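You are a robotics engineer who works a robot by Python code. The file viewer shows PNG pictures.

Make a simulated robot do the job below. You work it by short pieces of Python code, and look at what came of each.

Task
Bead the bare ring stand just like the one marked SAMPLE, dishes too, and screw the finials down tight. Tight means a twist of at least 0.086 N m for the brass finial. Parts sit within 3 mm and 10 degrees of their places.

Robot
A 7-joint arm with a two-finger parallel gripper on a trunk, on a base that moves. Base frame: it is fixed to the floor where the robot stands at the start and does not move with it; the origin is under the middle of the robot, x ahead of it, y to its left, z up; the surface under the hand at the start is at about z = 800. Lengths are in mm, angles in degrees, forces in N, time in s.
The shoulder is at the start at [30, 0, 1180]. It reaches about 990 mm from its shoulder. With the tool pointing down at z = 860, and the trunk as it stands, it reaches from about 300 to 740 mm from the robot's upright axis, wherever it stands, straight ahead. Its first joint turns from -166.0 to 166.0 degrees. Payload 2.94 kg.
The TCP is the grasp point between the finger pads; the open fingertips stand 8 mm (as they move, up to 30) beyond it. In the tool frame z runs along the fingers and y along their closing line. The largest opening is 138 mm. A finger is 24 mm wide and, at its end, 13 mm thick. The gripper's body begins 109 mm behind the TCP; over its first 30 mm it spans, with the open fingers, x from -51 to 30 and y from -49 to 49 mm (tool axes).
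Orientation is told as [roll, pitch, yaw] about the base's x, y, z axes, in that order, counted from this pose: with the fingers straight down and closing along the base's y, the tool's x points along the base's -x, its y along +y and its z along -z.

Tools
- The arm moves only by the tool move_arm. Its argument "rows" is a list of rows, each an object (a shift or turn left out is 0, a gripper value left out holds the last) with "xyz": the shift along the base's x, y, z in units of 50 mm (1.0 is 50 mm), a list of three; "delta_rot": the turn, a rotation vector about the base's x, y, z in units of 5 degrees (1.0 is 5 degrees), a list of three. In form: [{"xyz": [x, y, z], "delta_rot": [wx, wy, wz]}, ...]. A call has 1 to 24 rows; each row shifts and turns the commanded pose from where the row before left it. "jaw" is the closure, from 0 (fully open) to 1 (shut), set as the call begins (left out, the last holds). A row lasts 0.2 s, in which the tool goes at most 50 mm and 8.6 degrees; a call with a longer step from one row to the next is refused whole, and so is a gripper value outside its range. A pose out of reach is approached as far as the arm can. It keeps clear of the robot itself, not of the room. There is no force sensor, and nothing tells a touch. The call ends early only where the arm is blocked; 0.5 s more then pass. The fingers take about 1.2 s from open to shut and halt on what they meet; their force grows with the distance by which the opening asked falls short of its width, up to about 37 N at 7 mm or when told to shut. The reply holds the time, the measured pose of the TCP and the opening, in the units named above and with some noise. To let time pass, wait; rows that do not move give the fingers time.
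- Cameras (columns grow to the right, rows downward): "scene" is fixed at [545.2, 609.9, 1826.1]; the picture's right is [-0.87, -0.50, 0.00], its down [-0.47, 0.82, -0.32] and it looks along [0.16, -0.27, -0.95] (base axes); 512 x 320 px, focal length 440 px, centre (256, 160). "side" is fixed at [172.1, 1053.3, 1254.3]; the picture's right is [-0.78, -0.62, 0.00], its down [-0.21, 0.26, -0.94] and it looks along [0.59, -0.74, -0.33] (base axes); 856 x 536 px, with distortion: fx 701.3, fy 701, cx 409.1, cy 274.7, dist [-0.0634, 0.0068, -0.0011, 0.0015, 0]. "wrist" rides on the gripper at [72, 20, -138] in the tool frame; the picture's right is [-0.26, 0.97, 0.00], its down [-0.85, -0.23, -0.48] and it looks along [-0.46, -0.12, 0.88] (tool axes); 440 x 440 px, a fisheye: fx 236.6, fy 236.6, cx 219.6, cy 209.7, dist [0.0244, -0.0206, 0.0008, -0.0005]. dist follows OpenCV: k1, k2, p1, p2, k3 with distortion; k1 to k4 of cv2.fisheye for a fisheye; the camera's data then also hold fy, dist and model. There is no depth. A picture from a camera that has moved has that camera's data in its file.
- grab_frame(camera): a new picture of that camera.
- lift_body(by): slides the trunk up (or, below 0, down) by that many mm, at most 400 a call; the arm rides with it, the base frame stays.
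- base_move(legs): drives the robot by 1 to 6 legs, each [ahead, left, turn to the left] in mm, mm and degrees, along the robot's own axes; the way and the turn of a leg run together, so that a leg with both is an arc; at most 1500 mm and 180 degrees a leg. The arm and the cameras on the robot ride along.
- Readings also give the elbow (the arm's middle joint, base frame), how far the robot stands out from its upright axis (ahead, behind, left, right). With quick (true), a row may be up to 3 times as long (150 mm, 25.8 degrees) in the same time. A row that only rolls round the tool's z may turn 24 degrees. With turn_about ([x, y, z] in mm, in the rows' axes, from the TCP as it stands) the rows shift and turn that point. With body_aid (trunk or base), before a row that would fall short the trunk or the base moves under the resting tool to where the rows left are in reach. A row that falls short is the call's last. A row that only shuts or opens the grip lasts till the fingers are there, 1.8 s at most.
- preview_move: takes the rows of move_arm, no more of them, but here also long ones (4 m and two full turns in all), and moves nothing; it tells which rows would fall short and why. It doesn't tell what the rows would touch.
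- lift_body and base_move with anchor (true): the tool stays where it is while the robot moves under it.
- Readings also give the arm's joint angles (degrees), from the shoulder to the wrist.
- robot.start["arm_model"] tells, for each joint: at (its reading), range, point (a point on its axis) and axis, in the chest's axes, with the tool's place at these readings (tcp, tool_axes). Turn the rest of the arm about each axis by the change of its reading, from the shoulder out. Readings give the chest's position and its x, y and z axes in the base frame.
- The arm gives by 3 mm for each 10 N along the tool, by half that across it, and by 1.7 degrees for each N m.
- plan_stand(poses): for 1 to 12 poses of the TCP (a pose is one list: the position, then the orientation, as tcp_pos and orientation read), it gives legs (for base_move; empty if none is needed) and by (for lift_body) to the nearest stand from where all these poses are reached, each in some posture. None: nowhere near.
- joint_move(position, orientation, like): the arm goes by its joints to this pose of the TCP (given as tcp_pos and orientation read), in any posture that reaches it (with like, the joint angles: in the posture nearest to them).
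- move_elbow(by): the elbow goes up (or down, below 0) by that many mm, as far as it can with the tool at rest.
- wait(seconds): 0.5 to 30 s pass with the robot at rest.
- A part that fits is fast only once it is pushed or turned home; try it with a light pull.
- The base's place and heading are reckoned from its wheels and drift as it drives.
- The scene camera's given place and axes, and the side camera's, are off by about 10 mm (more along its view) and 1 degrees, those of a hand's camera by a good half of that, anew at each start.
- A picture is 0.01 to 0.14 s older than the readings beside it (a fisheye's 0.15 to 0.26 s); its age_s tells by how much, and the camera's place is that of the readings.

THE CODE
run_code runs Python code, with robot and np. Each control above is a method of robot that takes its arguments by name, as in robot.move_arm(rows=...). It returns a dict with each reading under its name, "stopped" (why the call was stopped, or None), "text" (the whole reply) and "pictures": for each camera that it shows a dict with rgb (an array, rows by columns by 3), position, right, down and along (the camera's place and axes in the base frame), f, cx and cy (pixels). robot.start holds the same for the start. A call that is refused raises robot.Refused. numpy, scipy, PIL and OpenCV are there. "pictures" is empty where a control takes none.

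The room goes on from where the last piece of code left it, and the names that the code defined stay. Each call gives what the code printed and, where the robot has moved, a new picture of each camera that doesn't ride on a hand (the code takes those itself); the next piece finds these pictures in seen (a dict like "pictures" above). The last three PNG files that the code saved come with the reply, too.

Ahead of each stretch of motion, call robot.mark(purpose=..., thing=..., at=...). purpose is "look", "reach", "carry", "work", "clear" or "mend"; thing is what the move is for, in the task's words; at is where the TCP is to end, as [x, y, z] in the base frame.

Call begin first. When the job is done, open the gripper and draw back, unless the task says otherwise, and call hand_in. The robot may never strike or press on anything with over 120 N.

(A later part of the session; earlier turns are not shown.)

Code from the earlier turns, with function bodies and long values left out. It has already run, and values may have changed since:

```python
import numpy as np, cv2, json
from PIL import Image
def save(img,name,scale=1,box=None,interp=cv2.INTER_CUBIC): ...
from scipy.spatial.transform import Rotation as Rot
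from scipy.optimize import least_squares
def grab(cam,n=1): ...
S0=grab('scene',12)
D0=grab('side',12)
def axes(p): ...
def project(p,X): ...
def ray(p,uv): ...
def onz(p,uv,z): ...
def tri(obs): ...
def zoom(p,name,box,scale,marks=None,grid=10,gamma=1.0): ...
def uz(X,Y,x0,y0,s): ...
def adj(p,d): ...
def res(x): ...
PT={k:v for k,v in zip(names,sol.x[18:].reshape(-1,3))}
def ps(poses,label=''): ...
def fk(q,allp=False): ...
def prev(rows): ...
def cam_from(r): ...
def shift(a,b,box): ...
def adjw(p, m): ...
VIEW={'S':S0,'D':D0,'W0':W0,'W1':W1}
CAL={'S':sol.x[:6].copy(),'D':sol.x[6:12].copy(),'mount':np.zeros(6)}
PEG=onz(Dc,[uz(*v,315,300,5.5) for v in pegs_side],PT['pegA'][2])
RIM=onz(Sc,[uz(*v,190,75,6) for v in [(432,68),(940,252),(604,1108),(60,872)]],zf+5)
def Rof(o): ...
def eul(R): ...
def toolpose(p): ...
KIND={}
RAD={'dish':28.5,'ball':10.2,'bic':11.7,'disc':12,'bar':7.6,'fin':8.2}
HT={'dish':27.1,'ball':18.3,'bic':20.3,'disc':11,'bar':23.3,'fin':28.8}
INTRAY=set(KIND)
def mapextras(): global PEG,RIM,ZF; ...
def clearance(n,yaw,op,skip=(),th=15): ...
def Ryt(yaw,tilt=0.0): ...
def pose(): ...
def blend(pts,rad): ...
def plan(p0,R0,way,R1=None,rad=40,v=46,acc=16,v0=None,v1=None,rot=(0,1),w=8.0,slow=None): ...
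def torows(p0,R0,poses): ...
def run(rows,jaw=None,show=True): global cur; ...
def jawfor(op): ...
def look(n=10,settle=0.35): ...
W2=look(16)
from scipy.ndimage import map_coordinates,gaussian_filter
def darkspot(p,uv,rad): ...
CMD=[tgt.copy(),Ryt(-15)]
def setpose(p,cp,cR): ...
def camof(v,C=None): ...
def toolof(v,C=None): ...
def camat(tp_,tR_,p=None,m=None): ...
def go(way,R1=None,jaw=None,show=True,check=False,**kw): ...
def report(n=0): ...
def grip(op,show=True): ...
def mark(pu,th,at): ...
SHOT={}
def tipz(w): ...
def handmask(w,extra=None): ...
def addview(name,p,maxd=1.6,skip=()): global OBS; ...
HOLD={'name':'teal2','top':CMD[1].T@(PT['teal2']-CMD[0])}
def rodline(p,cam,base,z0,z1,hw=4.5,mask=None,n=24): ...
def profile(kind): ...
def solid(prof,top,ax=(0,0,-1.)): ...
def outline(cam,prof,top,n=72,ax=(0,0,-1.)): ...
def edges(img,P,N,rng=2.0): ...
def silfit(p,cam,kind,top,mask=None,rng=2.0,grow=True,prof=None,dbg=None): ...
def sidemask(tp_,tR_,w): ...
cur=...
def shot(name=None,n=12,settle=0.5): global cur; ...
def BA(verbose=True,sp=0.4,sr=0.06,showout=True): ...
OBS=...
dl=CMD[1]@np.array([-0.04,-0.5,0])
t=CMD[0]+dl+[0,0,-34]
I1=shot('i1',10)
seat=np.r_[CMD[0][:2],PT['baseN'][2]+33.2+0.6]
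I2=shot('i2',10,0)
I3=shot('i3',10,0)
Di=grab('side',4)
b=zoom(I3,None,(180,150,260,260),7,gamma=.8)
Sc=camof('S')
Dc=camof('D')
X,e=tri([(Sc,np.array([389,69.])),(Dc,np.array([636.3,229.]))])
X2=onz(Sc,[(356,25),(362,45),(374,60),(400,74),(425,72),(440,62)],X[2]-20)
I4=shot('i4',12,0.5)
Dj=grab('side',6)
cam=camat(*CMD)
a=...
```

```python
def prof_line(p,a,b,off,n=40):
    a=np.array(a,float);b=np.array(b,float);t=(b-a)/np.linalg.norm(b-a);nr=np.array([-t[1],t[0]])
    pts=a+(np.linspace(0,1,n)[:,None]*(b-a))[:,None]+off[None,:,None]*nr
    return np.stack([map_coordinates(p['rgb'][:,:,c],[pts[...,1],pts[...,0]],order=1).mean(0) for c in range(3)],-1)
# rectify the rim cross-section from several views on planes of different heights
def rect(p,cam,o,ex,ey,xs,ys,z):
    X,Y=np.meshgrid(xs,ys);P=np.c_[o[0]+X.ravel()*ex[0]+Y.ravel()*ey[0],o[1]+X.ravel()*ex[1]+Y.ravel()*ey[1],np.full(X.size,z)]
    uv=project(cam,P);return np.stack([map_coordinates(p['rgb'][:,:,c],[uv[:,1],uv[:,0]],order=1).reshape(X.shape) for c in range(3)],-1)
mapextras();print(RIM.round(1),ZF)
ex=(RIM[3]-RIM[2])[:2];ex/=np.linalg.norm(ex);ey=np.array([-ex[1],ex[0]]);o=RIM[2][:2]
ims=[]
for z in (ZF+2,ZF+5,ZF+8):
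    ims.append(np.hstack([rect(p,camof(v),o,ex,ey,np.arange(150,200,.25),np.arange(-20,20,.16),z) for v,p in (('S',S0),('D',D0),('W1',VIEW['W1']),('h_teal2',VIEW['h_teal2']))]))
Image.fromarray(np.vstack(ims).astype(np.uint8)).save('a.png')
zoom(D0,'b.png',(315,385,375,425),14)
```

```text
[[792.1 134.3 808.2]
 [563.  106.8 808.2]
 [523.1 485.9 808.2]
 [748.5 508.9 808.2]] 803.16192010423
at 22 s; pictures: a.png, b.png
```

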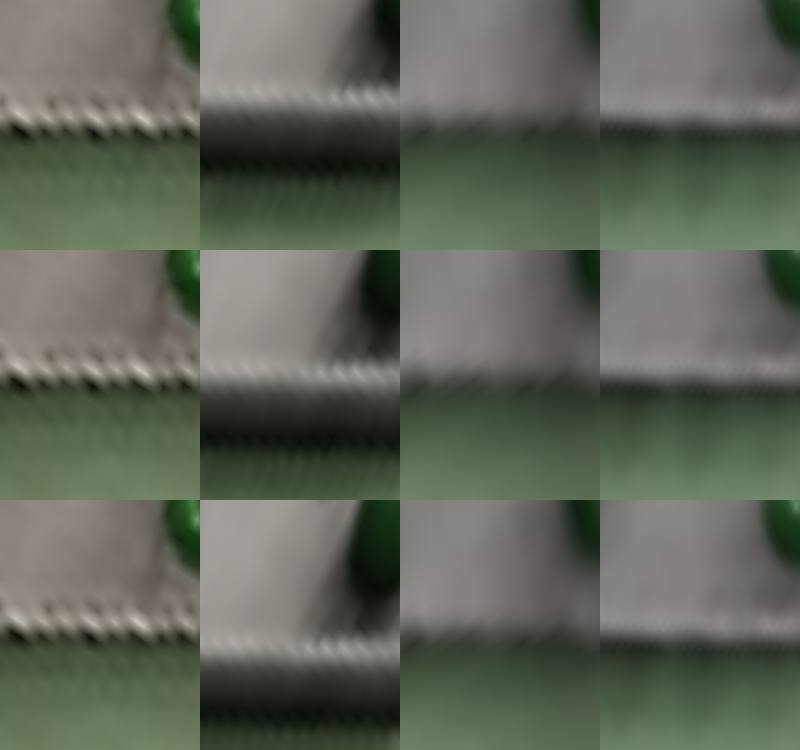

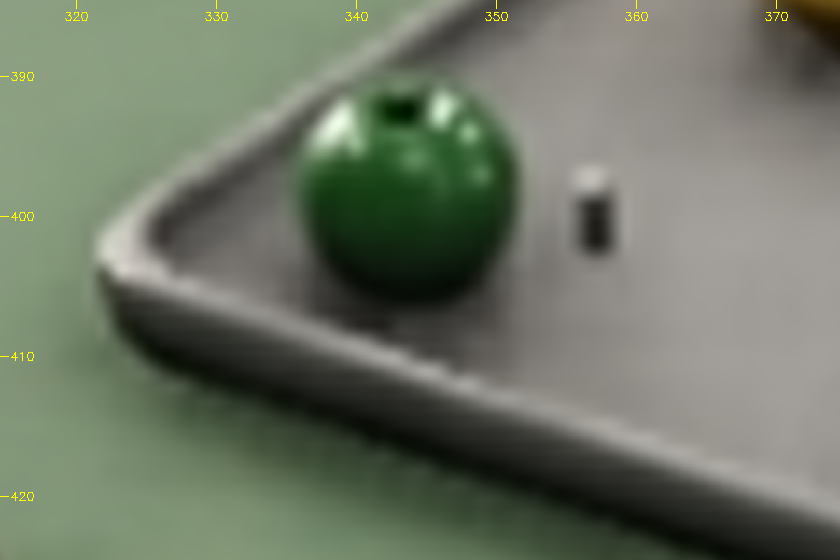

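```python
NAME={'teal':'teal bead','white':'white ball bead','ydisc':'yellow disc bead','bbar':'blue barrel bead','red':'red ball bead','purple':'purple bead','black':'black disc bead','green':'green ball bead','wbar':'white barrel bead','fin':'brass finial','pinkD':'pink dish','blueD':'blue dish','whiteD':'white dish'}
def nm(k): return NAME[k.rstrip('123')]
ERR=[]
def locate(p,skip=(),prior=(1.0,.08),verbose=True,name=None):
    """pose correction of a wrist shot from the parts still in the tray"""
    cp,cR=p['cmd'];m=handmask(p['w']);d=np.zeros(6)
    for it in range(2):
        cam=camat(cp+d[:3],Rot.from_rotvec(np.radians(d[3:])).as_matrix()@cR);ob=[]
        for k in INTRAY:
            if KIND[k]=='fin' or k in skip: continue
            uv=project(cam,PT[k])[0];v=PT[k]-cam['position'];dist=np.linalg.norm(v)
            if not(8<uv[0]<431 and 8<uv[1]<330) or np.hypot(uv[0]-220,uv[1]-210)>235 or m[int(uv[1]),int(uv[0])]: continue
            if -v[2]/dist<0.68: continue
            u2,dia=darkspot(p,uv,max(2.5,4.0*236.6/dist))
            if np.linalg.norm(u2-uv)<(3 if it==0 else 1.2) and 3<dia*dist/236.6<6: ob.append((k,u2))
        if not ob: return np.zeros(6),[]
        X=np.array([PT[k] for k,u in ob]);U=np.array([u for k,u in ob])
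        f=lambda d:np.r_[((project(camat(cp+d[:3],Rot.from_rotvec(np.radians(d[3:])).as_matrix()@cR),X)-U)/.35).ravel(),d[:3]/prior[0],d[3:]/prior[1]]
        s=least_squares(f,d,loss='soft_l1');d=s.x
    sd=np.sqrt(np.diag(np.linalg.inv(s.jac.T@s.jac)))
    if verbose: print('located by',len(ob),'holes: err',d.round(2),'sd',sd[:3].round(2),'rms px',(np.sqrt(np.mean(s.fun[:-6]**2))*.35).round(2))
    ERR.append((name,cp.copy(),cR.copy(),d.copy(),sd))
    return d,ob
def graspTCP(k,yaw,tipabove,tilt=0,off=0.0):
    """TCP so that the lowest fingertip edge is tipabove over the tray floor and the part's gripped belt is at tool x=off"""
    R=Ryt(yaw,tilt);w=2*RAD[KIND[k]];t=tipz(w+5);belt=ZF+BELT[KIND[k]]
    ct,st=np.cos(np.radians(tilt)),np.sin(np.radians(tilt))
    z=ZF+tipabove+t*ct+12*st
    ex=R[:,0];ez=R[:,2];tz=(belt-z-off*ex[2])/ez[2]
    return np.r_[PT[k][:2]-(ez*tz+ex*off)[:2],z],R
BELT={'ball':9.15,'bic':10.15,'disc':5.5,'bar':11.6,'fin':17.5,'dish':29}
def leave_rod(rod): 
    return np.r_[CMD[0][:2],max(CMD[0][2]+25,PT['tip'+rod][2]+29+14)]
def to_tray(k,yaw,tipabove,rod,op,tilt=0,off=0.0,hover=True,up=None):
    g,R=graspTCP(k,yaw,tipabove,tilt,off);hv=np.r_[g[:2],max(ZF+78,g[2]+32)]
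    u=leave_rod(rod) if up is None else up;rise=u[2]-CMD[0][2]
    mark('reach',nm(k),g)
    end=[hv] if hover else [g]
    go([u+[0,0,22],hv+[0,0,38]]+end,R,jaw=jawfor(op),rad=[(26,60),(80,36)],rot=(rise+8,-(25 if hover else 25+hv[2]-g[2])),slow=[(0,12,12)]+([] if hover else [(-30,0,14)]),check=True)
    return g
def showtray(p,k,d=np.zeros(6),name='a.png',sc=4.5):
    cp,cR=p['cmd'];cam=camat(cp+d[:3],Rot.from_rotvec(np.radians(d[3:])).as_matrix()@cR)
    zoom(p,name,(150,120,290,240),sc,gamma=.8,grid=0,marks=project(cam,np.array([PT[n] for n in INTRAY|{k}])))
k='white1'
g=to_tray(k,-83,6.0,'N',30,off=-1.5)
P1=shot('p_'+k);d,ob=locate(P1,name='p_'+k);print([o[0] for o in ob]);showtray(P1,k,d)
```

```text
t 26.0 rows 18 cmd [633.4 136.1 881.2] err [ 1.1 -0.5 -0.5] [-0.1 -0.1  0. ] w 29.7 q [ 20  54 -26  84  29  48  26] chest [151.8, 486.7, 1180.1]
located by 9 holes: err [ 1.65  0.99  0.13  0.01 -0.02 -0.  ] sd [0.18 0.16 0.32] rms px 0.29
['white1', 'black1', 'teal1', 'white2', 'gdisc', 'red1', 'ydisc2', 'pinkD', 'ydisc1']
at 27 s; pictures: scene, side, a.png
```

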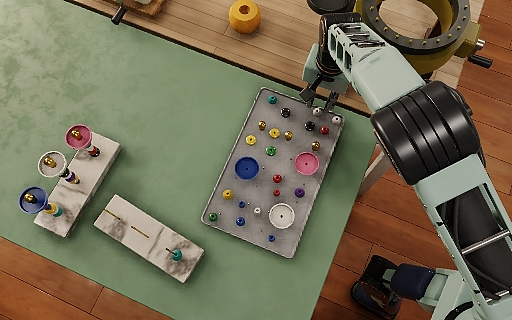

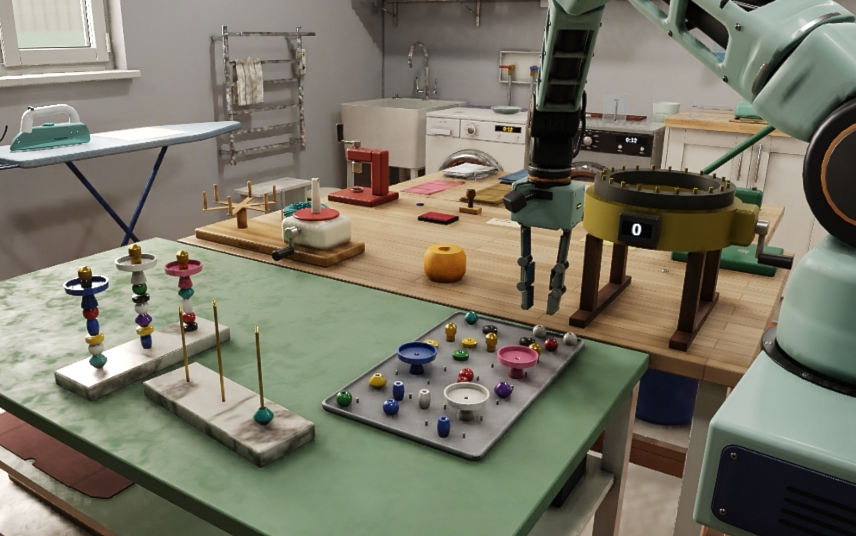

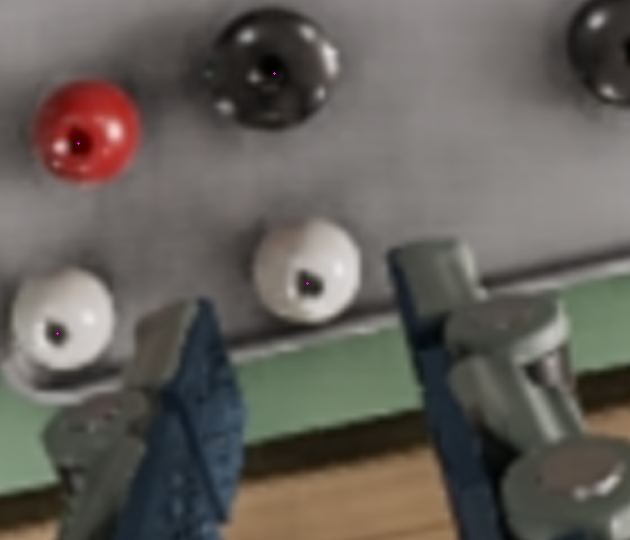

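```python
def addob(name,p,d,ob):
    global OBS
    VIEW[name]=p;CAL[name]=d.copy();OBS=[o for o in OBS if o[0]!=name]+[(name,k,u,0.35) for k,u in ob]
addob('p_white1',P1,d,ob);SD=BA(verbose=False,sp=0.8,sr=0.08,showout=False);mapextras()
print({v:CAL[v].round(2)[:3] for v in VIEW if v not in 'SD'},CAL['mount'].round(2),ZF)
def descend_grip(k,yaw,tipabove,err,squeeze=4.0,tilt=0,off=0.0,w=None):
    g,R=graspTCP(k,yaw,tipabove,tilt,off);g=g-err[:3]
    mark('reach',nm(k),g)
    go([np.r_[g[:2],CMD[0][2]-14],g],rad=10,v=22,acc=8)
    grip((w or 2*RAD[KIND[k]])-squeeze)
    return after_grip(k)
def after_grip(k):
    G=shot('g_'+k,settle=0);INTRAY.discard(k)
    d,ob=locate(G,name='g_'+k)
    a=G['cmd'][0]+d[:3];R=Rot.from_rotvec(np.radians(d[3:])).as_matrix()@G['cmd'][1];cam=camat(a,R)
    uv0=project(cam,PT[k])[0];uv,dia=darkspot(G,uv0,5)
    top=onz(cam,uv,PT[k][2])[0]
    HOLD.update(name=k,top=R.T@(top-a),uv=uv,R=G['cmd'][1].copy(),G=G,w=cur['width'],ax=R.T@np.array([0,0,-1.]))
    print('held',k,'top in tool',HOLD['top'].round(2),'moved',(top-PT[k]).round(2),'uv',uv.round(2),'dia',round(float(dia),1),'w',cur['width'])
    return G,d
G,d=descend_grip('white1',-83,6.0,CAL['p_white1'],off=-1.5)
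showtray(G,'white1',d)
```

```text
{'W0': array([-6.23,  0.17, -0.13]), 'W1': array([-0.27,  0.07, -0.96]), 'W2': array([-0.39, -0.15,  0.88]), 'g_teal2': array([-0.29, -0.54,  0.  ]), 'h_teal2': array([-0.08, -0.03,  0.62]), 'p_white1': array([1.01, 0.49, 0.15])} [-2.12 -1.03  4.58  0.25  0.56 -0.16] 802.9724566008798
t 27.8 rows 4 cmd [631.8 135.  837.4] err [ 0.4 -0.5  0.8] [-0.1 -0.  -0. ] w 29.7 q [ 22  59 -25  84  31  44  25] chest [151.8, 486.7, 1180.1]
t 28.8 rows 1 cmd [631.8 135.  837.4] err [ 0.4 -0.6  0.7] [-0.1 -0.  -0. ] w 21.1 q [ 22  59 -25  84  31  44  25] chest [151.8, 486.7, 1180.1]
located by 6 holes: err [ 0.4   0.03  1.09  0.03 -0.03 -0.  ] sd [0.16 0.13 0.28] rms px 0.24
held white1 top in tool [-1.69  0.03 16.97] moved [-0.55 -0.64  0.  ] uv [220.2  203.21] dia 6.4 w 21.1
at 29 s; pictures: scene, side, a.png
```

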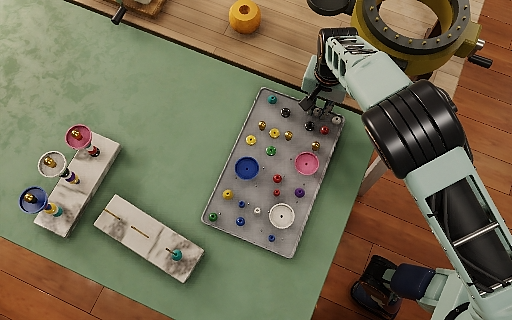

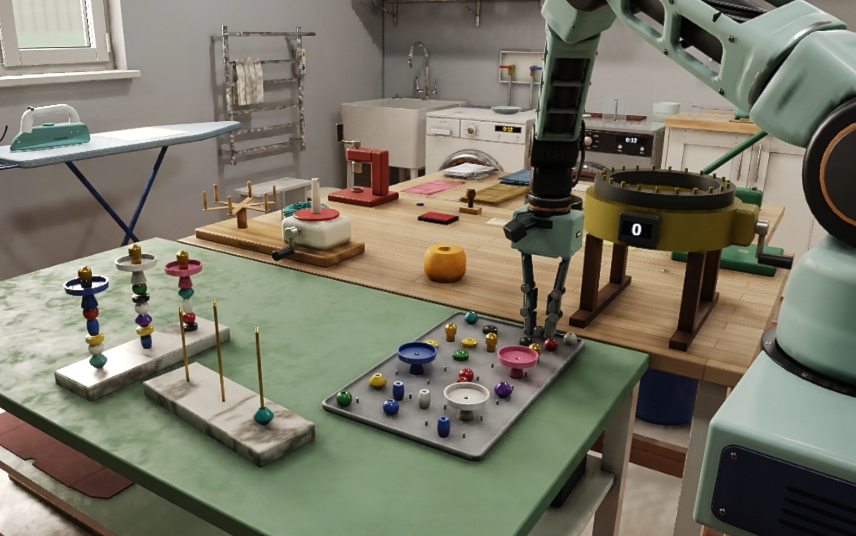

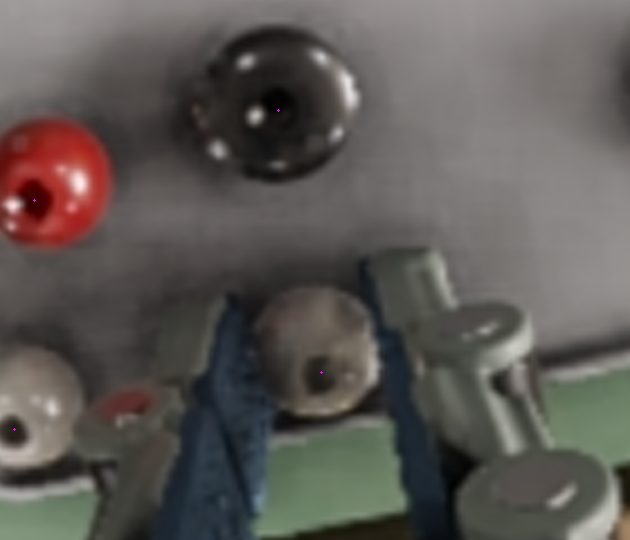

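```python
ROD={a:PT['tip'+a].copy() for a in 'NMF'};ROD['N'][:2]+=[-0.1,-0.35];ROD['M'][:2]+=[-.1,-.25];ROD['F'][:2]+=[0,-.1]
STACK={'N':['teal2'],'M':[],'F':[]}
ZB=PT['baseN'][2]
def stacktop(rod): return ZB+sum(HT[KIND[k]] for k in STACK[rod])
def heldpts():
    top=HOLD['top'];h=HT[KIND[HOLD['name']]];return top,top+HOLD['ax']*h
def carry(rod,yaw,tilt=0,gap=24,pre=(0,0,0),lift=100):
    R=Ryt(yaw,tilt);top,bot=heldpts();hv=ROD[rod]+[0,0,gap]-R@bot-np.array(pre)
    k=HOLD['name'];mark('carry',nm(k),np.r_[hv[:2],stacktop(rod)-(R@bot)[2]])
    # stay clear of the taller rods on the way in
    via=hv+[0,0,16+max(0,max(ROD[a][2] for a in 'NMF')-ROD[rod][2]-12 if rod=='F' else 0)]
    dist=np.linalg.norm((via-CMD[0])[:2]);up=CMD[0]+[0,0,max(lift,via[2]-CMD[0][2]-0.25*dist)]
    go([up,via,hv],R,rad=[(up[2]-CMD[0][2]-42,70),(70,via[2]-hv[2])],rot=(40,-20),slow=[(0,8,8),(-25,0,12)],check=True)
def measure(rod,p,tipuv=None,holeuv=None,useloc=True,draw='a.png',Dp=None):
    k=HOLD['name'];kind=KIND[k];cp,cR=p['cmd']
    d,ob=locate(p,name='h_'+k,verbose=True) if useloc else (np.zeros(6),[])
    d=d*np.array([1,1,.6,1,1,1])
    a=cp+d[:3];R=Rot.from_rotvec(np.radians(d[3:])).as_matrix()@cR;cam=camat(a,R)
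    top,bot=heldpts();topw=a+R@top
    uv,dia=darkspot(p,HOLD['uv'],5) if holeuv is None else (np.array(holeuv,float),0)
    topw=onz(cam,uv,topw[2])[0]
    dbg=[];s=(None,)*3
    if kind in('ball','bic','disc','bar'):
        s=silfit(p,cam,kind,topw,handmask_tight(p['w']),dbg=dbg)
    # rod line and tip
    zt=ROD[rod][2];L,nr=rodline(p,cam,ROD[rod],max(stacktop(rod)+12,zt-70),zt-10,hw=6,n=20) if stacktop(rod)<zt-30 else (np.zeros((0,5)),None)
    t0=project(cam,ROD[rod])[0];dirv=t0-project(cam,ROD[rod]-[0,0,20])[0];dirv/=np.linalg.norm(dirv);nr=np.array([-dirv[1],dirv[0]])
    lat=None
    if len(L)>=4:
        sc=np.linalg.norm(np.c_[np.tile(ROD[rod][:2],(len(L),1)),L[:,0]]-cam['position'],axis=1)/np.linalg.norm(ROD[rod]-cam['position']);lat=np.median(L[:,1]*sc)
    if tipuv is None:
        ss=np.arange(-7,5,.1);pts=t0+(lat or 0)*nr+ss[:,None]*dirv
        gold=np.mean([map_coordinates(p['rgb'][:,:,2],[(pts+o*nr)[:,1],(pts+o*nr)[:,0]],order=3) for o in(-.7,0,.7)],0)
        gr=gold[10:]-gold[:-10];i=gr.argmax();tipuv=t0+(lat or 0)*nr+(ss[5+i]-TIPBIAS)*dirv
    tipw=onz(cam,tipuv,zt)[0]
    off=(tipw-topw)[:2]
    print('hole uv',uv.round(2),'(grip %s)'%HOLD['uv'].round(2),'dia %.1f'%dia,'sil',None if s[0] is None else (s[0].round(2),round(s[1],2),s[2].round(2)))
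    print('rod pts',len(L),'lat',lat,'tipuv',np.round(tipuv,2),'pred',t0.round(2),'tip-map',(tipw-ROD[rod])[:2].round(2),'=> move by',off.round(2))
    if draw:
        mk=[tipuv,uv]+(list(dbg[0]) if dbg else []);c=np.round((np.array(tipuv)+uv)/2).astype(int)
        im=zoom(p,None,(c[0]-30,c[1]-36,c[0]+30,c[1]+30),10,gamma=.8,marks=np.array(mk))
        Dp=grab('side',4) if Dp is None else Dp;cd=camof('D');u=project(cd,ROD[rod])[0].round().astype(int)
        mk=project(cd,np.array([np.r_[ROD[rod][:2],z] for z in np.arange(zt-20,zt+60,5)]))
        im2=zoom(Dp,None,(u[0]-27,u[1]-48,u[0]+27,u[1]+18),10,gamma=.8,marks=mk)
        Image.fromarray(np.hstack([im,im2])).save(draw)
    MEAS.update(off=off,tipw=tipw,topw=topw,d=d,cam=cam,sil=s)
    return off
def handmask_tight(w):
    cam=camat(np.zeros(3),np.eye(3));m=np.zeros((440,440),np.uint8);t=tipz(w)
    for s in(-1,1):
        P=np.array([[x,y,z] for x in (-12,12) for y in (s*w/2,s*(w/2+15)) for z in (t-80,t)],float);cv2.fillConvexPoly(m,cv2.convexHull(np.round(project(cam,P)).astype(np.int32)),1)
    return cv2.dilate(m,np.ones((3,3),np.uint8))
MEAS={};TIPBIAS=0.0
carry('N',-15)
H=shot('h_white1',16);measure('N',H)
```

```text
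t 32.6 rows 17 cmd [ 746.6  601.7 1005.2] err [ 0.5  0.1 -1.5] [0.1 0.2 0.1] w 21.1 q [-21  42 -14  80  11  59  19] chest [151.9, 486.7, 1180.0]
located by 11 holes: err [-1.25  0.5  -0.55  0.01  0.03  0.  ] sd [0.41 0.53 0.74] rms px 0.21
hole uv [220.17 203.01] (grip [220.2  203.21]) dia 6.4 sil (array([-0.77, -0.06]), np.float64(0.51), array([0.21, 0.11]))
rod pts 20 lat -0.4542666567466839 tipuv [220.37 182.86] pred [219.92 183.17] tip-map [-0.06  0.48] => move by [ 1.36 -0.09]
at 33 s; pictures: scene, side, a.png
```

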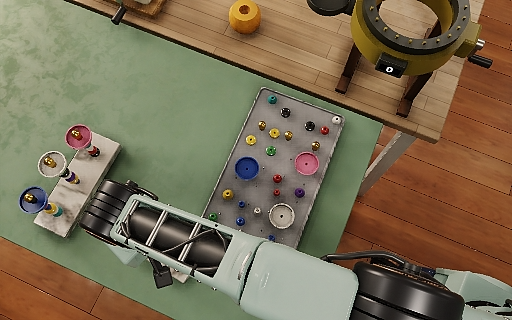

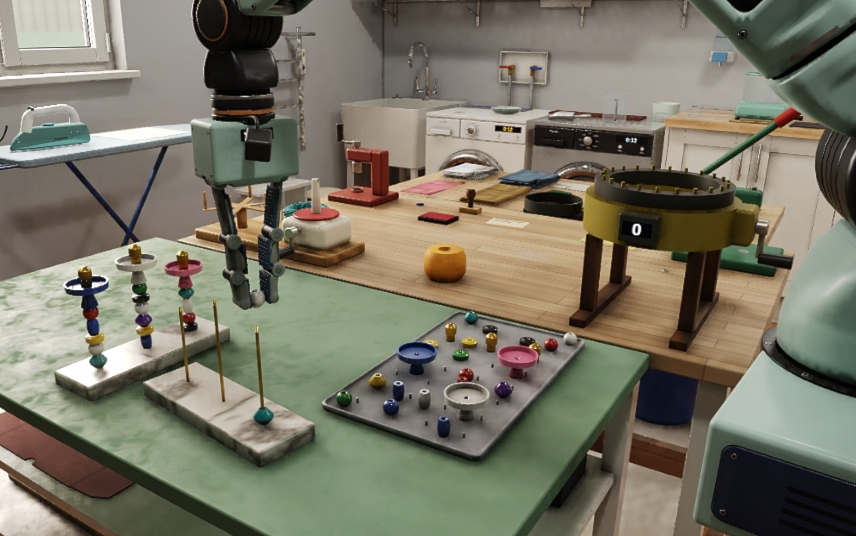

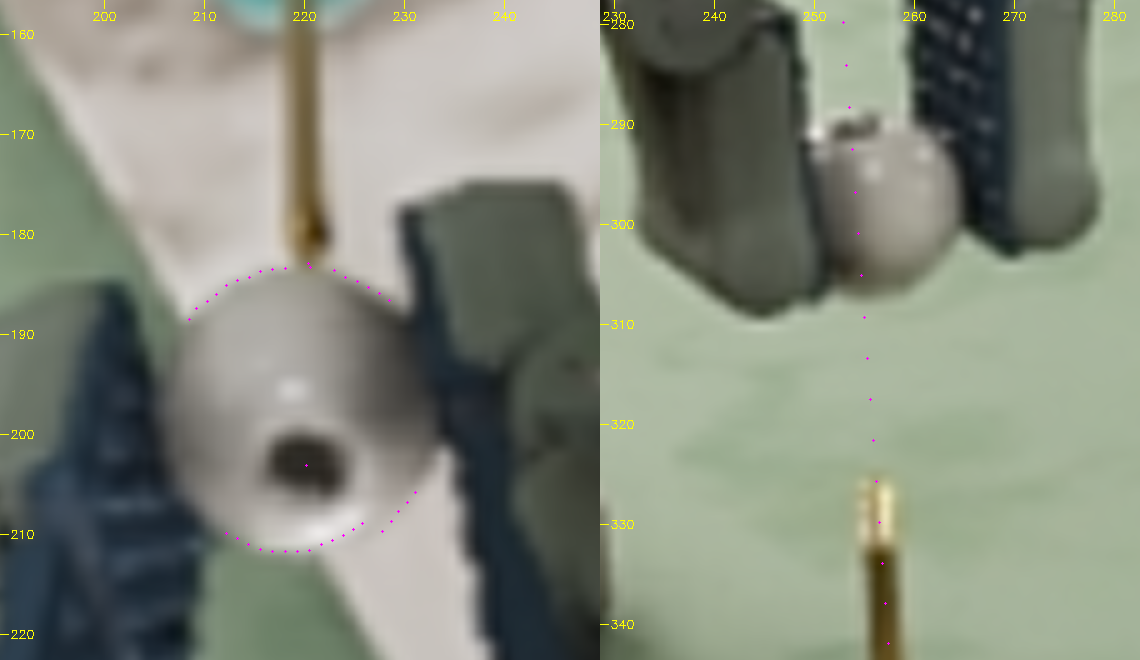

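```python
SHAPE={'ball':[10.55,4.0,2.0],'bic':[12,4.8,1.05],'disc':[12,7.5,2.5],'bar':[7.6,5.6,2.0]}
def profile(kind,par=None,h=None):
    R,r,e=SHAPE[kind] if par is None else par;h=HT[kind] if h is None else h
    t=np.sin(np.linspace(-np.pi/2,np.pi/2,21))
    if kind=='ball': rr=np.sqrt(np.maximum(R*R-(R*R-r*r)*t*t,0))
    elif kind=='disc': rr=r+(R-r)*np.maximum(1-np.abs(t)**e,0)**(1/e)
    else: rr=R-(R-r)*np.abs(t)**e
    return np.c_[rr,h/2+h/2*t]
def support(cam,prof,top,N,ax=(0,0,-1.)):
    return (project(cam,solid(prof,top,ax))@N.T).max(0)
def edgeset(p,cam,kind,top,mask=None,rng=1.6,n=60,ax=(0,0,-1.)):
    P,N=outline(cam,profile(kind),top,n,ax);x0,y0=np.maximum(P.min(0).astype(int)-10,0);x1,y1=P.max(0).astype(int)+11
    e,g,ok=edges(p['rgb'][y0:y1,x0:x1],P-[x0,y0],N,rng);ok&=g>12
    if mask is not None: ok&=mask[np.clip(np.round(P[:,1]).astype(int),0,mask.shape[0]-1),np.clip(np.round(P[:,0]).astype(int),0,mask.shape[1]-1)]==0
    return (P+N*e[:,None])[ok],N[ok]
vs=[('D',D0,None),('W2',VIEW['W2'],handmask(32.4)),('g_teal2',VIEW['g_teal2'],handmask(24)),('p_white1',VIEW['p_white1'],handmask(30)),('h_teal2',VIEW['h_teal2'],handmask(24))]
for kind,names_ in (('ball',['red1','red2','green','bball','white1','white2']),('bic',['teal1','purple','ybic']),('disc',['ydisc1','gdisc','black1','black2']),('bar',['bbar1','bbar2','wbar','rbar'])):
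    for rep in range(2):
        data=[]
        for v,p,m in vs:
            cam=camof(v)
            for k in names_:
                uv=project(cam,PT[k])[0]
                if v!='D' and not(25<uv[0]<415 and 25<uv[1]<315): continue
                if v=='D' and k in('red2','rbar','black1','black2'): continue
                E,N=edgeset(p,cam,kind,PT[k],m)
                if len(E)>25: data.append((v,k,cam,E,N))
        ks=sorted({d_[1] for d_ in data})
        def f(x):
            pr=profile(kind,x[:3],x[3]);r=[(x[:4]-np.r_[SHAPE[kind],HT[kind]])/[1,1,.5,.7]*.3,x[4:]/.4*.3]
            for v,k,cam,E,N in data: r.append((E*N).sum(1)-support(cam,pr,PT[k]+x[4+3*ks.index(k):7+3*ks.index(k)],N))
            return np.concatenate(r)
        s=least_squares(f,np.r_[SHAPE[kind],HT[kind],np.zeros(3*len(ks))],loss='cauchy',f_scale=.3,max_nfev=15)
        SHAPE[kind]=list(s.x[:3])
    print(kind,s.x[:4].round(2),len(data),'res',np.median(np.abs(s.fun)).round(2),{k:s.x[4+3*i:7+3*i].round(1).tolist() for i,k in enumerate(ks)})
RAD['ball']=10.55
cam=camof('p_white1');uv=darkspot(P1,project(cam,PT['white1'])[0],4.3)[0];tw=onz(cam,uv,PT['white1'][2])[0]
print('upright',silfit(P1,cam,'ball',tw,handmask_tight(30)))
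print('held',silfit(H,MEAS['cam'],'ball',MEAS['topw'],handmask_tight(21.1)))
Dh=grab('side',6);a=H['cmd'][0]+MEAS['d'][:3];dbg=[]
print('side',silfit(Dh,camof('D'),'ball',MEAS['topw'],sidemask(a,H['cmd'][1],21),dbg=dbg),project(camof('D'),MEAS['topw']))
i1=zoom(H,None,(200,178,240,218),14);i2=zoom(G,None,(200,178,240,218),14,gamma=.6);i3=zoom(Dh,None,(242,284,270,312),20,marks=dbg[0])
Image.fromarray(np.hstack([i1,i2,i3])).save('a.png')
```

```text
ball [10.2   5.3   2.   18.23] 20 res 0.19 {'bball': [-0.3, 0.2, 0.0], 'green': [-0.1, 0.1, -0.0], 'red1': [-0.2, 0.0, -0.0], 'red2': [-0.1, 0.1, 0.6], 'white1': [0.2, -0.7, 0.0], 'white2': [-0.2, -0.0, 0.5]}
bic [12.1   4.39  1.16 20.41] 10 res 0.21 {'purple': [-0.3, 0.4, -0.3], 'teal1': [-0.5, 0.1, -0.1], 'ybic': [0.1, -0.0, 0.5]}
disc [12.05  6.5   5.62  8.95] 12 res 0.19 {'black1': [-0.3, 0.1, 0.4], 'black2': [-0.4, -0.0, -0.8], 'gdisc': [-0.5, -0.4, -1.0], 'ydisc1': [0.3, 0.1, -0.8]}
bar [ 7.51  5.66  2.1  23.8 ] 13 res 0.17 {'bbar1': [-0.4, 0.5, 0.8], 'bbar2': [-0.4, -0.1, 0.6], 'rbar': [-0.4, 0.1, 1.4], 'wbar': [0.2, 0.1, 0.8]}
upright (array([-0.29668607,  0.33240904]), np.float64(0.4872207916913474), array([0.09327705, 0.11521698]))
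held (array([-0.76183132, -0.07918342]), np.float64(0.4137044338672729), array([0.21066372, 0.11473897]))
side (array([ 0.97732986, -0.78142904]), np.float64(-0.319398388893273), array([0.19448769, 0.11808371])) [[254.07742009 291.25280685]]
at 33 s; pictures: a.png
```

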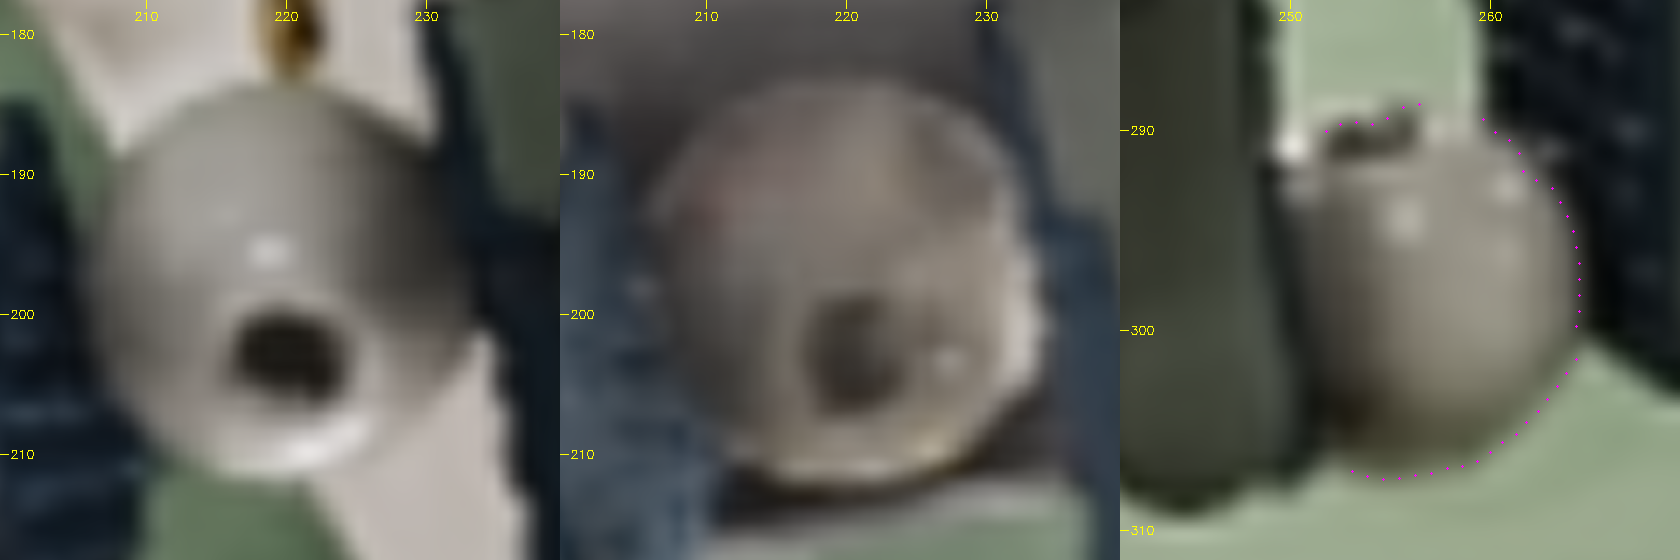

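```python
SHAPE['ball']=[10.4,5.0,2];SHAPE['bic']=[12.1,4.5,1.15];SHAPE['disc']=[12.05,6.5,4.5];SHAPE['bar']=[7.5,5.66,2.1];RAD['ball']=10.5;RAD['bar']=7.5
HT['disc']=10.0;HT['bar']=24.0;HT['ball']=18.3;BELT.update(disc=5.0,bar=12)
def slabshift(pa,pb,ea=np.zeros(3),eb=np.zeros(3),dbg=None):
    """how far the hand in pb is from its commanded place, less that of pa, by the slab seen in both"""
    xs=np.arange(690,975,.7);ys=np.arange(545,660,.7);X,Y=np.meshgrid(xs,ys);P=np.c_[X.ravel(),Y.ravel(),np.full(X.size,ZB)];ims=[];M=np.ones(X.shape,bool)
    for p,e in((pa,ea),(pb,eb)):
        cam=camat(p['cmd'][0]+e,p['cmd'][1]);m=handmask(p['w']).copy()
        pts=[p['cmd'][0]+p['cmd'][1]@np.array([x,y,z]) for x in(-15,15) for y in(-15,15) for z in(5,40)]
        if p['w']>45: pts+=[p['cmd'][0]+p['cmd'][1]@np.array([32*np.cos(t),32*np.sin(t),z]) for t in np.arange(0,6.3,.3) for z in(15,32)]
        cv2.fillConvexPoly(m,cv2.convexHull(project(cam,np.array(pts)).round().astype(np.int32)),1)
        for a in 'NMF':
            for rr,z1 in((4,ROD[a][2]),(15,stacktop(a)+2)):
                q=solid(np.array([(rr,0),(rr,z1-ZB)]),np.r_[ROD[a][:2],z1]);cv2.fillConvexPoly(m,cv2.convexHull(project(cam,q).round().astype(np.int32)),1)
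        uv=project(cam,P);ok=(uv[:,0]>2)&(uv[:,0]<437)&(uv[:,1]>2)&(uv[:,1]<437)
        M&=(ok&(m[np.clip(uv[:,1].round().astype(int),0,439),np.clip(uv[:,0].round().astype(int),0,439)]==0)).reshape(X.shape)
        g=np.log(map_coordinates(p['rgb'][:,:,0]+p['rgb'][:,:,2]+20,[uv[:,1],uv[:,0]],order=1).reshape(X.shape));ims.append((gaussian_filter(g,2)-gaussian_filter(g,7)).astype(np.float32))
    M=cv2.erode(M.astype(np.uint8),np.ones((13,13),np.uint8));W=np.eye(2,3,dtype=np.float32)
    cc,W=cv2.findTransformECC(ims[0],ims[1],W,cv2.MOTION_TRANSLATION,(3,100,1e-6),M,1)
    return -W[:,2]*.7,cc
def sidecheck(p,rod,e=np.zeros(3),Dp=None,top=None):
    """the held bead's offset from the rod's line (to the picture's left, mm) and its height error, by the side camera"""
    Dp=grab('side',5) if Dp is None else Dp;cd=camof('D');a=p['cmd'][0]+e;R=p['cmd'][1];kind=KIND[HOLD['name']];topw=a+R@HOLD['top'] if top is None else top
    d,gr,sd=silfit(Dp,cd,kind,topw,sidemask(a,R,p['w']),rng=2.5)
    if d is None: return None
    L,nr=rodline(Dp,cd,ROD[rod],max(stacktop(rod)+6,ROD[rod][2]-60),ROD[rod][2]-9,n=25)
    ro=np.median(L[:,1]) if len(L)>3 else 0
    v=topw-cd['position'];sc=np.linalg.norm(v)/cd['f'];left=np.array([-v[1],v[0],0]);left/=np.linalg.norm(left)
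    J=np.c_[(project(cd,topw+left)-project(cd,topw))[0],(project(cd,topw+[0,0,1])-project(cd,topw))[0]];x=np.linalg.solve(J,d)
    rodlat=np.linalg.solve(J,ro*nr)[0]
    return (topw+x[0]*left-ROD[rod])@left-rodlat,x[1],left[:2],rodlat,sd
print('side before',sidecheck(H,'N',Dp=Dh))
print('hover2 vs hover1',slabshift(SHOT['h_teal2'],H),'i1 vs hover1',slabshift(SHOT['h_teal2'],SHOT['i1']),'i4',slabshift(SHOT['h_teal2'],SHOT['i4']))
t=CMD[0]+[1.7,0.55,-18]
go([t+[0,0,9],t],rad=6,v=12,acc=8)
H2=shot('h2_white1');print(slabshift(H,H2),sidecheck(H2,'N'))
```

```text
side before (np.float64(-1.5595531471677802), np.float64(-0.06832341212129059), array([0.62362468, 0.78172391]), np.float64(0.20474521856186428), array([0.19324743, 0.11691601]))
hover2 vs hover1 (array([-1.1635032 ,  0.63656634], dtype=float32), 0.9906731802274816) i1 vs hover1 (array([-0.64665955,  0.39887428], dtype=float32), 0.9892507887970114) i4 (array([-0.16634864, -1.0776504 ], dtype=float32), 0.9781100796892676)
t 34.2 rows 3 cmd [748.3 602.3 987.2] err [-0.3  1.4 -0.7] [0.  0.1 0. ] w 21.1 q [-21  43 -14  81  11  57  19] chest [151.8, 486.7, 1180.0]
(array([-0.40702763,  0.05087348], dtype=float32), 0.9936549910967453) (np.float64(-0.14025566553917623), np.float64(-0.30070293543988774), array([0.62206181, 0.78296813]), np.float64(0.2160033831087046), array([0.22495744, 0.11866446]))
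at 35 s; pictures: scene, side
```

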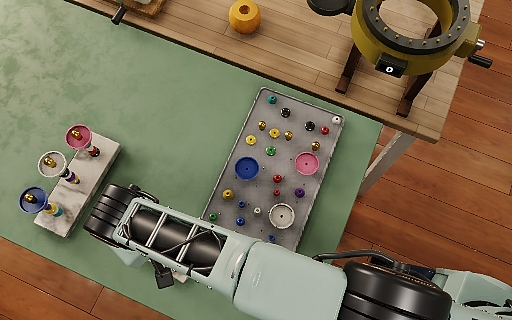

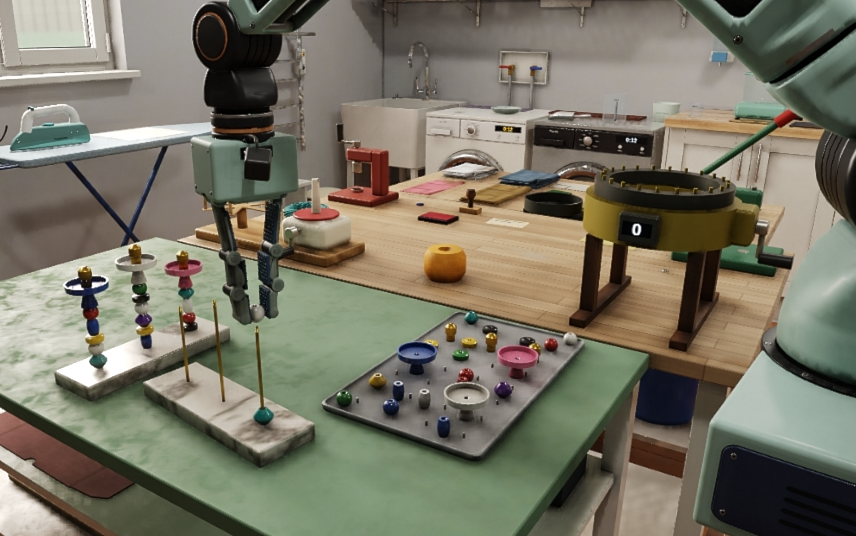

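```python
def enter(rod,dxy=(0,0),depth=10,dz=0):
    top,bot=heldpts();z=ROD[rod][2]-depth-(CMD[1]@bot)[2]-dz
    t=np.r_[CMD[0][:2]+dxy,z];gap=CMD[0][2]-z-depth
    go([np.r_[t[:2],z+depth+max(gap*.5,gap-10)],t],rad=6,v=14,acc=8,slow=[(-(depth+3),0,5.5)])
    I=shot('i_'+HOLD['name'],8,0);return I
def heldshift(pa,pb,half=11):
    u,v=np.round(HOLD['uv']).astype(int)
    return shift(pa['rgb'],pb['rgb'],(u-half,v-half-8,u+half,v+half-3))
def seat(rod,op,comp=(0,0),above=0.8,dz=0,draw='a.png',zmin=0):
    top,bot=heldpts();k=HOLD['name'];z=max(stacktop(rod)+above-(CMD[1]@bot)[2]-dz,zmin)
    go([np.r_[CMD[0][:2]+comp,z]],v=32,acc=8,v0=4,v1=2)
    e0=np.array(cur['tcp_pos']);A=shot('s_'+k,6,0)
    mark('clear',nm(k),CMD[0]);grip(op,show=False);print('spring back',(np.array(cur['tcp_pos'])-e0).round(1),'w',cur['width'])
    B=shot('r_'+k,6,0);STACK[rod].append(k)
    if draw:
        Dp=grab('side',3);u=project(camof('D'),np.r_[ROD[rod][:2],stacktop(rod)])[0].round().astype(int)
        Image.fromarray(np.hstack([zoom(A,None,(190,165,250,235),6,gamma=.8,grid=0),zoom(B,None,(190,165,250,235),6,gamma=.8,grid=0),zoom(Dp,None,(u[0]-35,u[1]-25,u[0]+35,u[1]+45),6,gamma=.8,grid=0)])).save(draw)
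I=enter('N',(0.3,0));hs=heldshift(H2,I);print('shift in grip',hs)
if np.abs(hs).max()<0.9: seat('N',33,comp=(0.2,0.6))
else: zoom(I,'a.png',(180,150,260,230),8)
```

```text
t 35.6 rows 3 cmd [748.6 602.3 971.2] err [-0.3  0.9  0.2] [0.1 0.2 0. ] w 21.1 q [-20  44 -13  81  12  56  19] chest [151.9, 486.7, 1180.0]
shift in grip [ 0.02 -0.01]
t 37.3 rows 7 cmd [748.8 602.9 875.8] err [ 1.8 -2.3 -0.5] [0.  0.1 0. ] w 21.1 q [-19  54 -11  82  13  46  18] chest [151.9, 486.6, 1180.0]
spring back [ 0.  -0.2  0.2] w 32.9
at 38 s; pictures: scene, side, a.png
```

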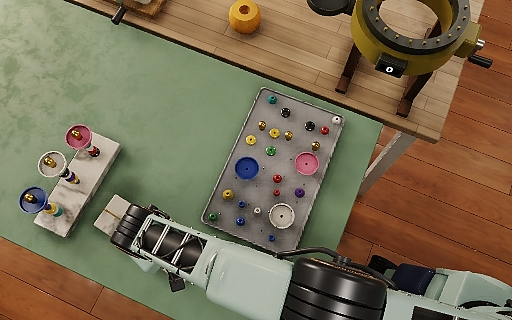

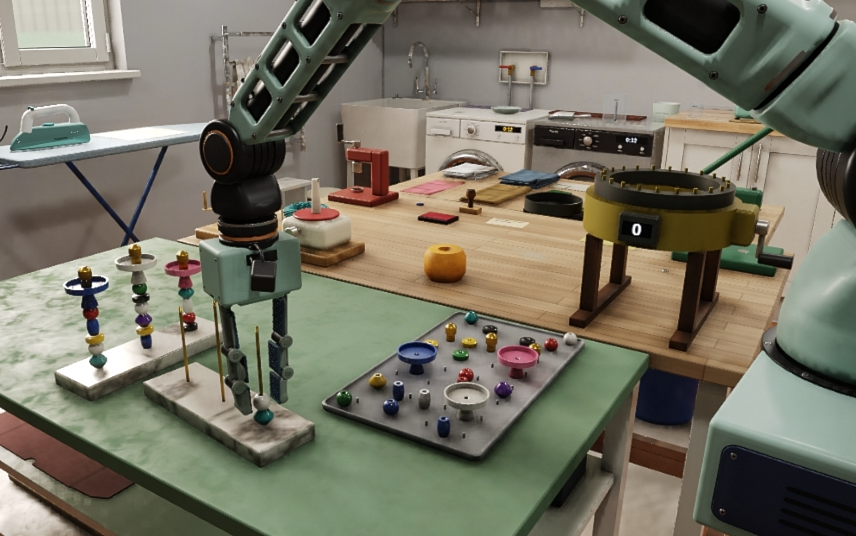

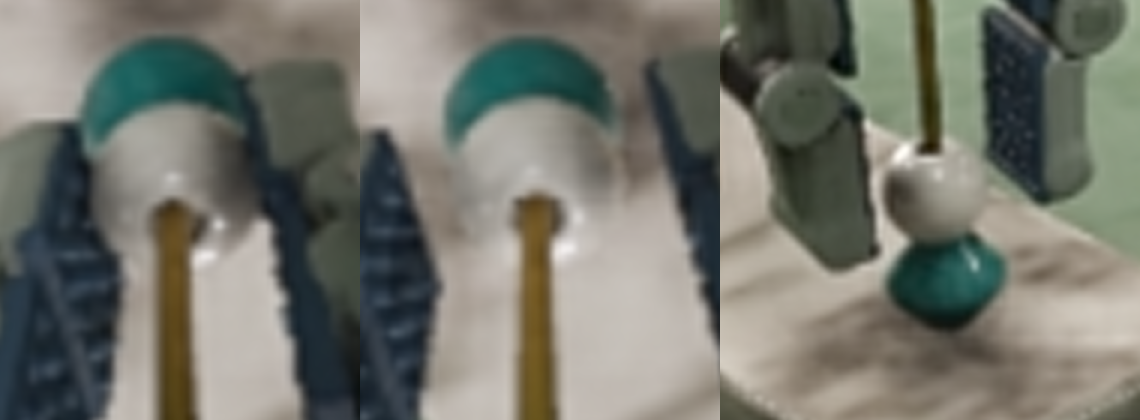

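```python
def clearance(n,yaw,op,gone=(),tip=5,off=0):
    a=np.radians(yaw);ex=np.array([np.cos(a),np.sin(a)]);ey=np.array([-np.sin(a),np.cos(a)]);c=PT[n][:2]+off*ex
    def d(p,hx=12,y0=None,y1=None):
        q=np.atleast_2d(p)[:,:2]-c;u=np.abs(q@ex);v=np.abs(q@ey);y0=RAD[KIND[n]]-1 if y0 is None else y0;y1=op/2+13.5 if y1 is None else y1
        return np.hypot(np.maximum(u-hx,0),np.maximum(np.maximum(v-y1,y0-v),0))
    cs=[(20,'')]
    for k in INTRAY:
        if k==n or k in gone: continue
        top={'dish':34}.get(KIND[k],HT[KIND[k]])
        if top>tip-2: cs.append((d(PT[k])[0]-RAD[KIND[k]],k))
        if top>tip+25: cs.append((d(PT[k],16,RAD[KIND[n]]+2,op/2+21)[0]-RAD[KIND[k]],k+'^'))
    if tip<8.5: cs.append((d(PEG).min()-1.5,'peg'))
    if tip<6: cs.append((min(d(RIM[i]+np.linspace(0,1,300)[:,None]*(RIM[(i+1)%4]-RIM[i])).min() for i in range(4))-4.5,'rim'))
    return min(cs)
TIPAB={'ball':6,'bic':6,'disc':2,'bar':8.6,'fin':11,'dish':22}
ORDER=[('ydisc2','N'),('bbar1','N'),('red2','N'),('bbar2','M'),('ydisc1','M'),('purple','M'),('white2','M'),('black1','M'),('green','M'),('black2','F'),('red1','F'),('wbar','F'),('teal1','F'),('blueD','N'),('whiteD','M'),('pinkD','F'),('fin1','N'),('fin2','M'),('fin3','F')]
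def yawtable(k,gone=(),tip=None,extra=8,off=0):
    kd=KIND[k];ys=np.arange(-90,90,3);c=[clearance(k,y,2*RAD[kd]+extra,gone,TIPAB[kd] if tip is None else tip,off) for y in ys];v=np.array([x[0] for x in c])
    pk=[i for i in range(len(ys)) if v[i]>v[i-1] and v[i]>=v[(i+1)%len(ys)] and v[i]>1.5]
    print(k.ljust(7),' '.join('%d:%.1f(%s)'%(ys[i],v[i],c[i][1]) for i in pk),'| at -15: %.1f %s'%c[25])
gone=[]
for k,r in ORDER: yawtable(k,gone);gone.append(k)
print('alt');yawtable('red1');yawtable('black2',['white2','red1']);yawtable('black2',['white2']);yawtable('ydisc1',['ydisc2','black1']);yawtable('bbar2');yawtable('red2',['bbar1'])
```

```text
ydisc2  33:4.8(rim) | at -15: -0.5 fin1^
bbar1   -33:11.1(bball) 24:4.1(bball) 81:3.5(ybic) | at -15: 4.0 bball
red2    66:3.7(rbar) | at -15: -1.5 peg
bbar2   -87:9.4(whiteD^) | at -15: -10.9 whiteD^
ydisc1  -18:4.8(fin2^) 18:5.3(gdisc) | at -15: 4.4 gdisc
purple  -81:13.0(peg) | at -15: -1.5 peg
white2  72:18.7(red1) | at -15: 1.3 red1
black1  -48:16.6(rim) 6:13.7(rim) 72:6.1(teal1) | at -15: 11.5 rim
green   60:9.4(peg) | at -15: -1.5 peg
black2  -12:12.6(fin2^) -3:13.5(fin2^) 36:10.7(fin3^) | at -15: 12.4 red1
red1    -3:12.8(fin3) 54:20.0() | at -15: 11.6 fin3
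wbar    -9:7.6(whiteD^) 18:12.3(whiteD^) | at -15: 5.1 whiteD^
teal1    | at -15: 20.0 
blueD   -9:15.0(ybic) 27:20.0() | at -15: 14.5 ybic
whiteD  39:5.4(rbar) 81:20.0() | at -15: 20.0 
pinkD   3:2.4(fin3) 48:20.0() | at -15: 1.3 fin3
fin1     | at -15: 20.0 
fin2    -21:19.2(gdisc) 27:20.0() | at -15: 19.0 gdisc
fin3     | at -15: 20.0 
alt
red1    36:10.1(black2) | at -15: 1.3 white2
black2  -87:20.0() -33:15.8(fin2^) -3:13.5(fin2^) 39:10.9(fin3^) | at -15: 12.9 fin2^
black2  -12:12.6(fin2^) -3:13.5(fin2^) 36:10.7(fin3^) | at -15: 12.4 red1
ydisc1  -18:4.8(fin2^) 18:5.3(gdisc) | at -15: 4.4 gdisc
bbar2   -87:9.4(whiteD^) | at -15: -10.9 whiteD^
red2    66:3.7(rbar) | at -15: -1.5 peg
at 38 s; pictures: none, as the robot has not moved
```

```python
def autogap(R,margin=3.5):
    top,bot=heldpts();kind=KIND[HOLD['name']];cam=camat(np.zeros(3),R)
    P,N=outline(cam,profile(kind),R@top)
    for gap in range(12,60):
        t=project(cam,R@bot-[0,0,gap])[0]
        if ((t-P)*N).sum(1).max()>margin: return gap
def measure(rod,p,tipuv=None,holeuv=None,draw='a.png',Dp=None,wside=0.5):
    k=HOLD['name'];kind=KIND[k];cp,cR=p['cmd'];Dp=grab('side',5) if Dp is None else Dp
    sc_=sidecheck(p,rod,Dp=Dp);dz=float(np.clip(sc_[1],-1.5,1.5))*.8
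    a=cp+[0,0,dz];R=cR;cam=camat(a,R);top,bot=heldpts();t0w=a+R@top
    uv,dia=darkspot(p,HOLD['uv'],5) if holeuv is None else (np.array(holeuv,float),0)
    holew=onz(cam,uv,t0w[2])[0];dbg=[]
    s=silfit(p,cam,kind,holew,handmask_tight(p['w']),dbg=dbg);silw=onz(cam,uv+s[0],t0w[2])[0]
    zt=ROD[rod][2];L,nr=rodline(p,cam,ROD[rod],max(stacktop(rod)+30,zt-60),zt-10,hw=7,n=20) if stacktop(rod)<zt-45 else (np.zeros((0,5)),None)
    t0=project(cam,ROD[rod])[0];dirv=t0-project(cam,ROD[rod]-[0,0,20])[0];dirv/=np.linalg.norm(dirv);nr=np.array([-dirv[1],dirv[0]]);lat=None
    if len(L)>=4:
        sc=np.linalg.norm(np.c_[np.tile(ROD[rod][:2],(len(L),1)),L[:,0]]-cam['position'],axis=1)/np.linalg.norm(ROD[rod]-cam['position']);lat=np.median(L[:,1]*sc)
    if tipuv is None:
        ss=np.arange(-4,3.3,.1);pts=t0+(lat or 0)*nr+ss[:,None]*dirv
        gold=np.mean([map_coordinates(p['rgb'][:,:,2],[(pts+o*nr)[:,1],(pts+o*nr)[:,0]],order=3) for o in(-.7,0,.7)],0)
        gr=gold[10:]-gold[:-10];i=gr.argmax();tipuv=t0+(lat or 0)*nr+(ss[5+i]-TIPBIAS)*dirv
    tipw=onz(cam,tipuv,zt)[0];v=(ROD[rod]-cam['position'])[:2];v/=np.linalg.norm(v);rt=np.array([-v[1],v[0]])
    oh=(tipw-holew)[:2];os_=(tipw-silw)[:2];ow=(oh+os_)/2
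    off=ow+wside*(-sc_[0]-ow@sc_[2])*sc_[2]
    print('hole',uv.round(2),'grip',HOLD['uv'].round(2),'| sil-hole px',s[0].round(2),'grow %.2f'%s[1],'| tip',np.round(tipuv,2),'pred',t0.round(2),'n',len(L))
    print('along/lateral: hole %.2f %.2f  sil %.2f %.2f | side wants %.2f (wrist %.2f) dz %.2f rodlat %.2f => move'%(oh@v,oh@rt,os_@v,os_@rt,-sc_[0],ow@sc_[2],sc_[1],sc_[3]),off.round(2))
    if draw:
        mk=[tipuv,uv]+list(dbg[0]);c=np.round((np.array(tipuv)+uv)/2).astype(int)
        im=zoom(p,None,(c[0]-25,c[1]-30,c[0]+25,c[1]+28),10,gamma=.8,marks=np.array(mk))
        cd=camof('D');u=project(cd,ROD[rod])[0].round().astype(int)
        mk=project(cd,np.array([np.r_[ROD[rod][:2]+sc_[3]*sc_[2],z] for z in np.arange(zt-20,zt+60,5)]))
        im2=zoom(Dp,None,(u[0]-22,u[1]-46,u[0]+20,u[1]+12),10,gamma=.8,marks=mk)
        Image.fromarray(np.hstack([im,im2])).save(draw)
    MEAS.update(off=off,tipw=tipw,dz=dz,cam=cam,H=p,v=v,rt=rt,side=sc_,Dp=Dp)
    return off
TIPBIAS=0.3
def fetch(k,yaw,fromrod,rod,pyaw=-15,tilt=0,off=0.0,extra=8,tip=None,squeeze=4.0,pre=(0,0,0)):
    kd=KIND[k];tip=TIPAB[kd] if tip is None else tip
    to_tray(k,yaw,tip,fromrod,2*RAD[kd]+extra,tilt=tilt,off=off)
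    P=shot('p_'+k);d,ob=locate(P,name='p_'+k);assert len(ob)>=3 and np.abs(d[:3]).max()<3
    G,d=descend_grip(k,yaw,tip,d*np.array([1,1,.7,1,1,1]),squeeze,tilt,off)
    showtray(G,k,d,'g.png',3.5)
    assert abs(cur['width']-2*RAD[kd])<2 and abs(HOLD['top'][1])<1.2
    carry(rod,pyaw,tilt,gap=autogap(Ryt(pyaw,tilt)),pre=pre)
    H=shot('h_'+k,14);return measure(rod,H)
fetch('ydisc2',33,'N','N')
```

```text
t 41.2 rows 14 cmd [741.5 277.7 881. ] err [ 2.5 -1.4 -1.4] [0.  0.1 0.3] w 31.9 q [ 18  55  -3  77   3  48 -56] chest [151.8, 486.7, 1180.2]
located by 15 holes: err [-0.02 -1.3   0.66 -0.09  0.01  0.12] sd [0.14 0.2  0.23] rms px 0.17
t 42.7 rows 4 cmd [741.6 279.  833.3] err [ 0.7 -0.3  1.7] [0.  0.1 0.2] w 31.9 q [ 18  60  -2  76   3  45 -55] chest [151.7, 486.7, 1180.3]
t 43.6 rows 1 cmd [741.6 279.  833.3] err [ 0.6 -0.1  1.3] [0.  0.1 0.2] w 24.4 q [ 18  60  -2  76   3  45 -55] chest [151.6, 486.7, 1180.2]
located by 8 holes: err [ 0.15 -1.21  1.93  0.01  0.01  0.11] sd [0.12 0.15 0.22] rms px 0.31
held ydisc2 top in tool [-0.38 -1.05 21.25] moved [ 1.06 -0.58  0.  ] uv [218.23 199.35] dia 6.5 w 24.4
t 46.8 rows 14 cmd [ 748.1  602.4 1016.2] err [ 1.4 -0.4 -0.7] [-0.  -0.1  0.1] w 24.4 q [-21  41 -14  80  10  60  20] chest [152.0, 486.7, 1180.3]
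hole [219.36 199.33] grip [218.23 199.35] | sil-hole px [-0.22 -0.53] grow 0.21 | tip [218.37 176.24] pred [218.09 176.15] n 18
along/lateral: hole 0.10 -0.56  sil 0.53 -0.40 | side wants -0.17 (wrist -0.42) dz 0.18 rodlat 0.19 => move [ 0.12 -0.47]
at 47 s; pictures: scene, side, g.png, a.png
```

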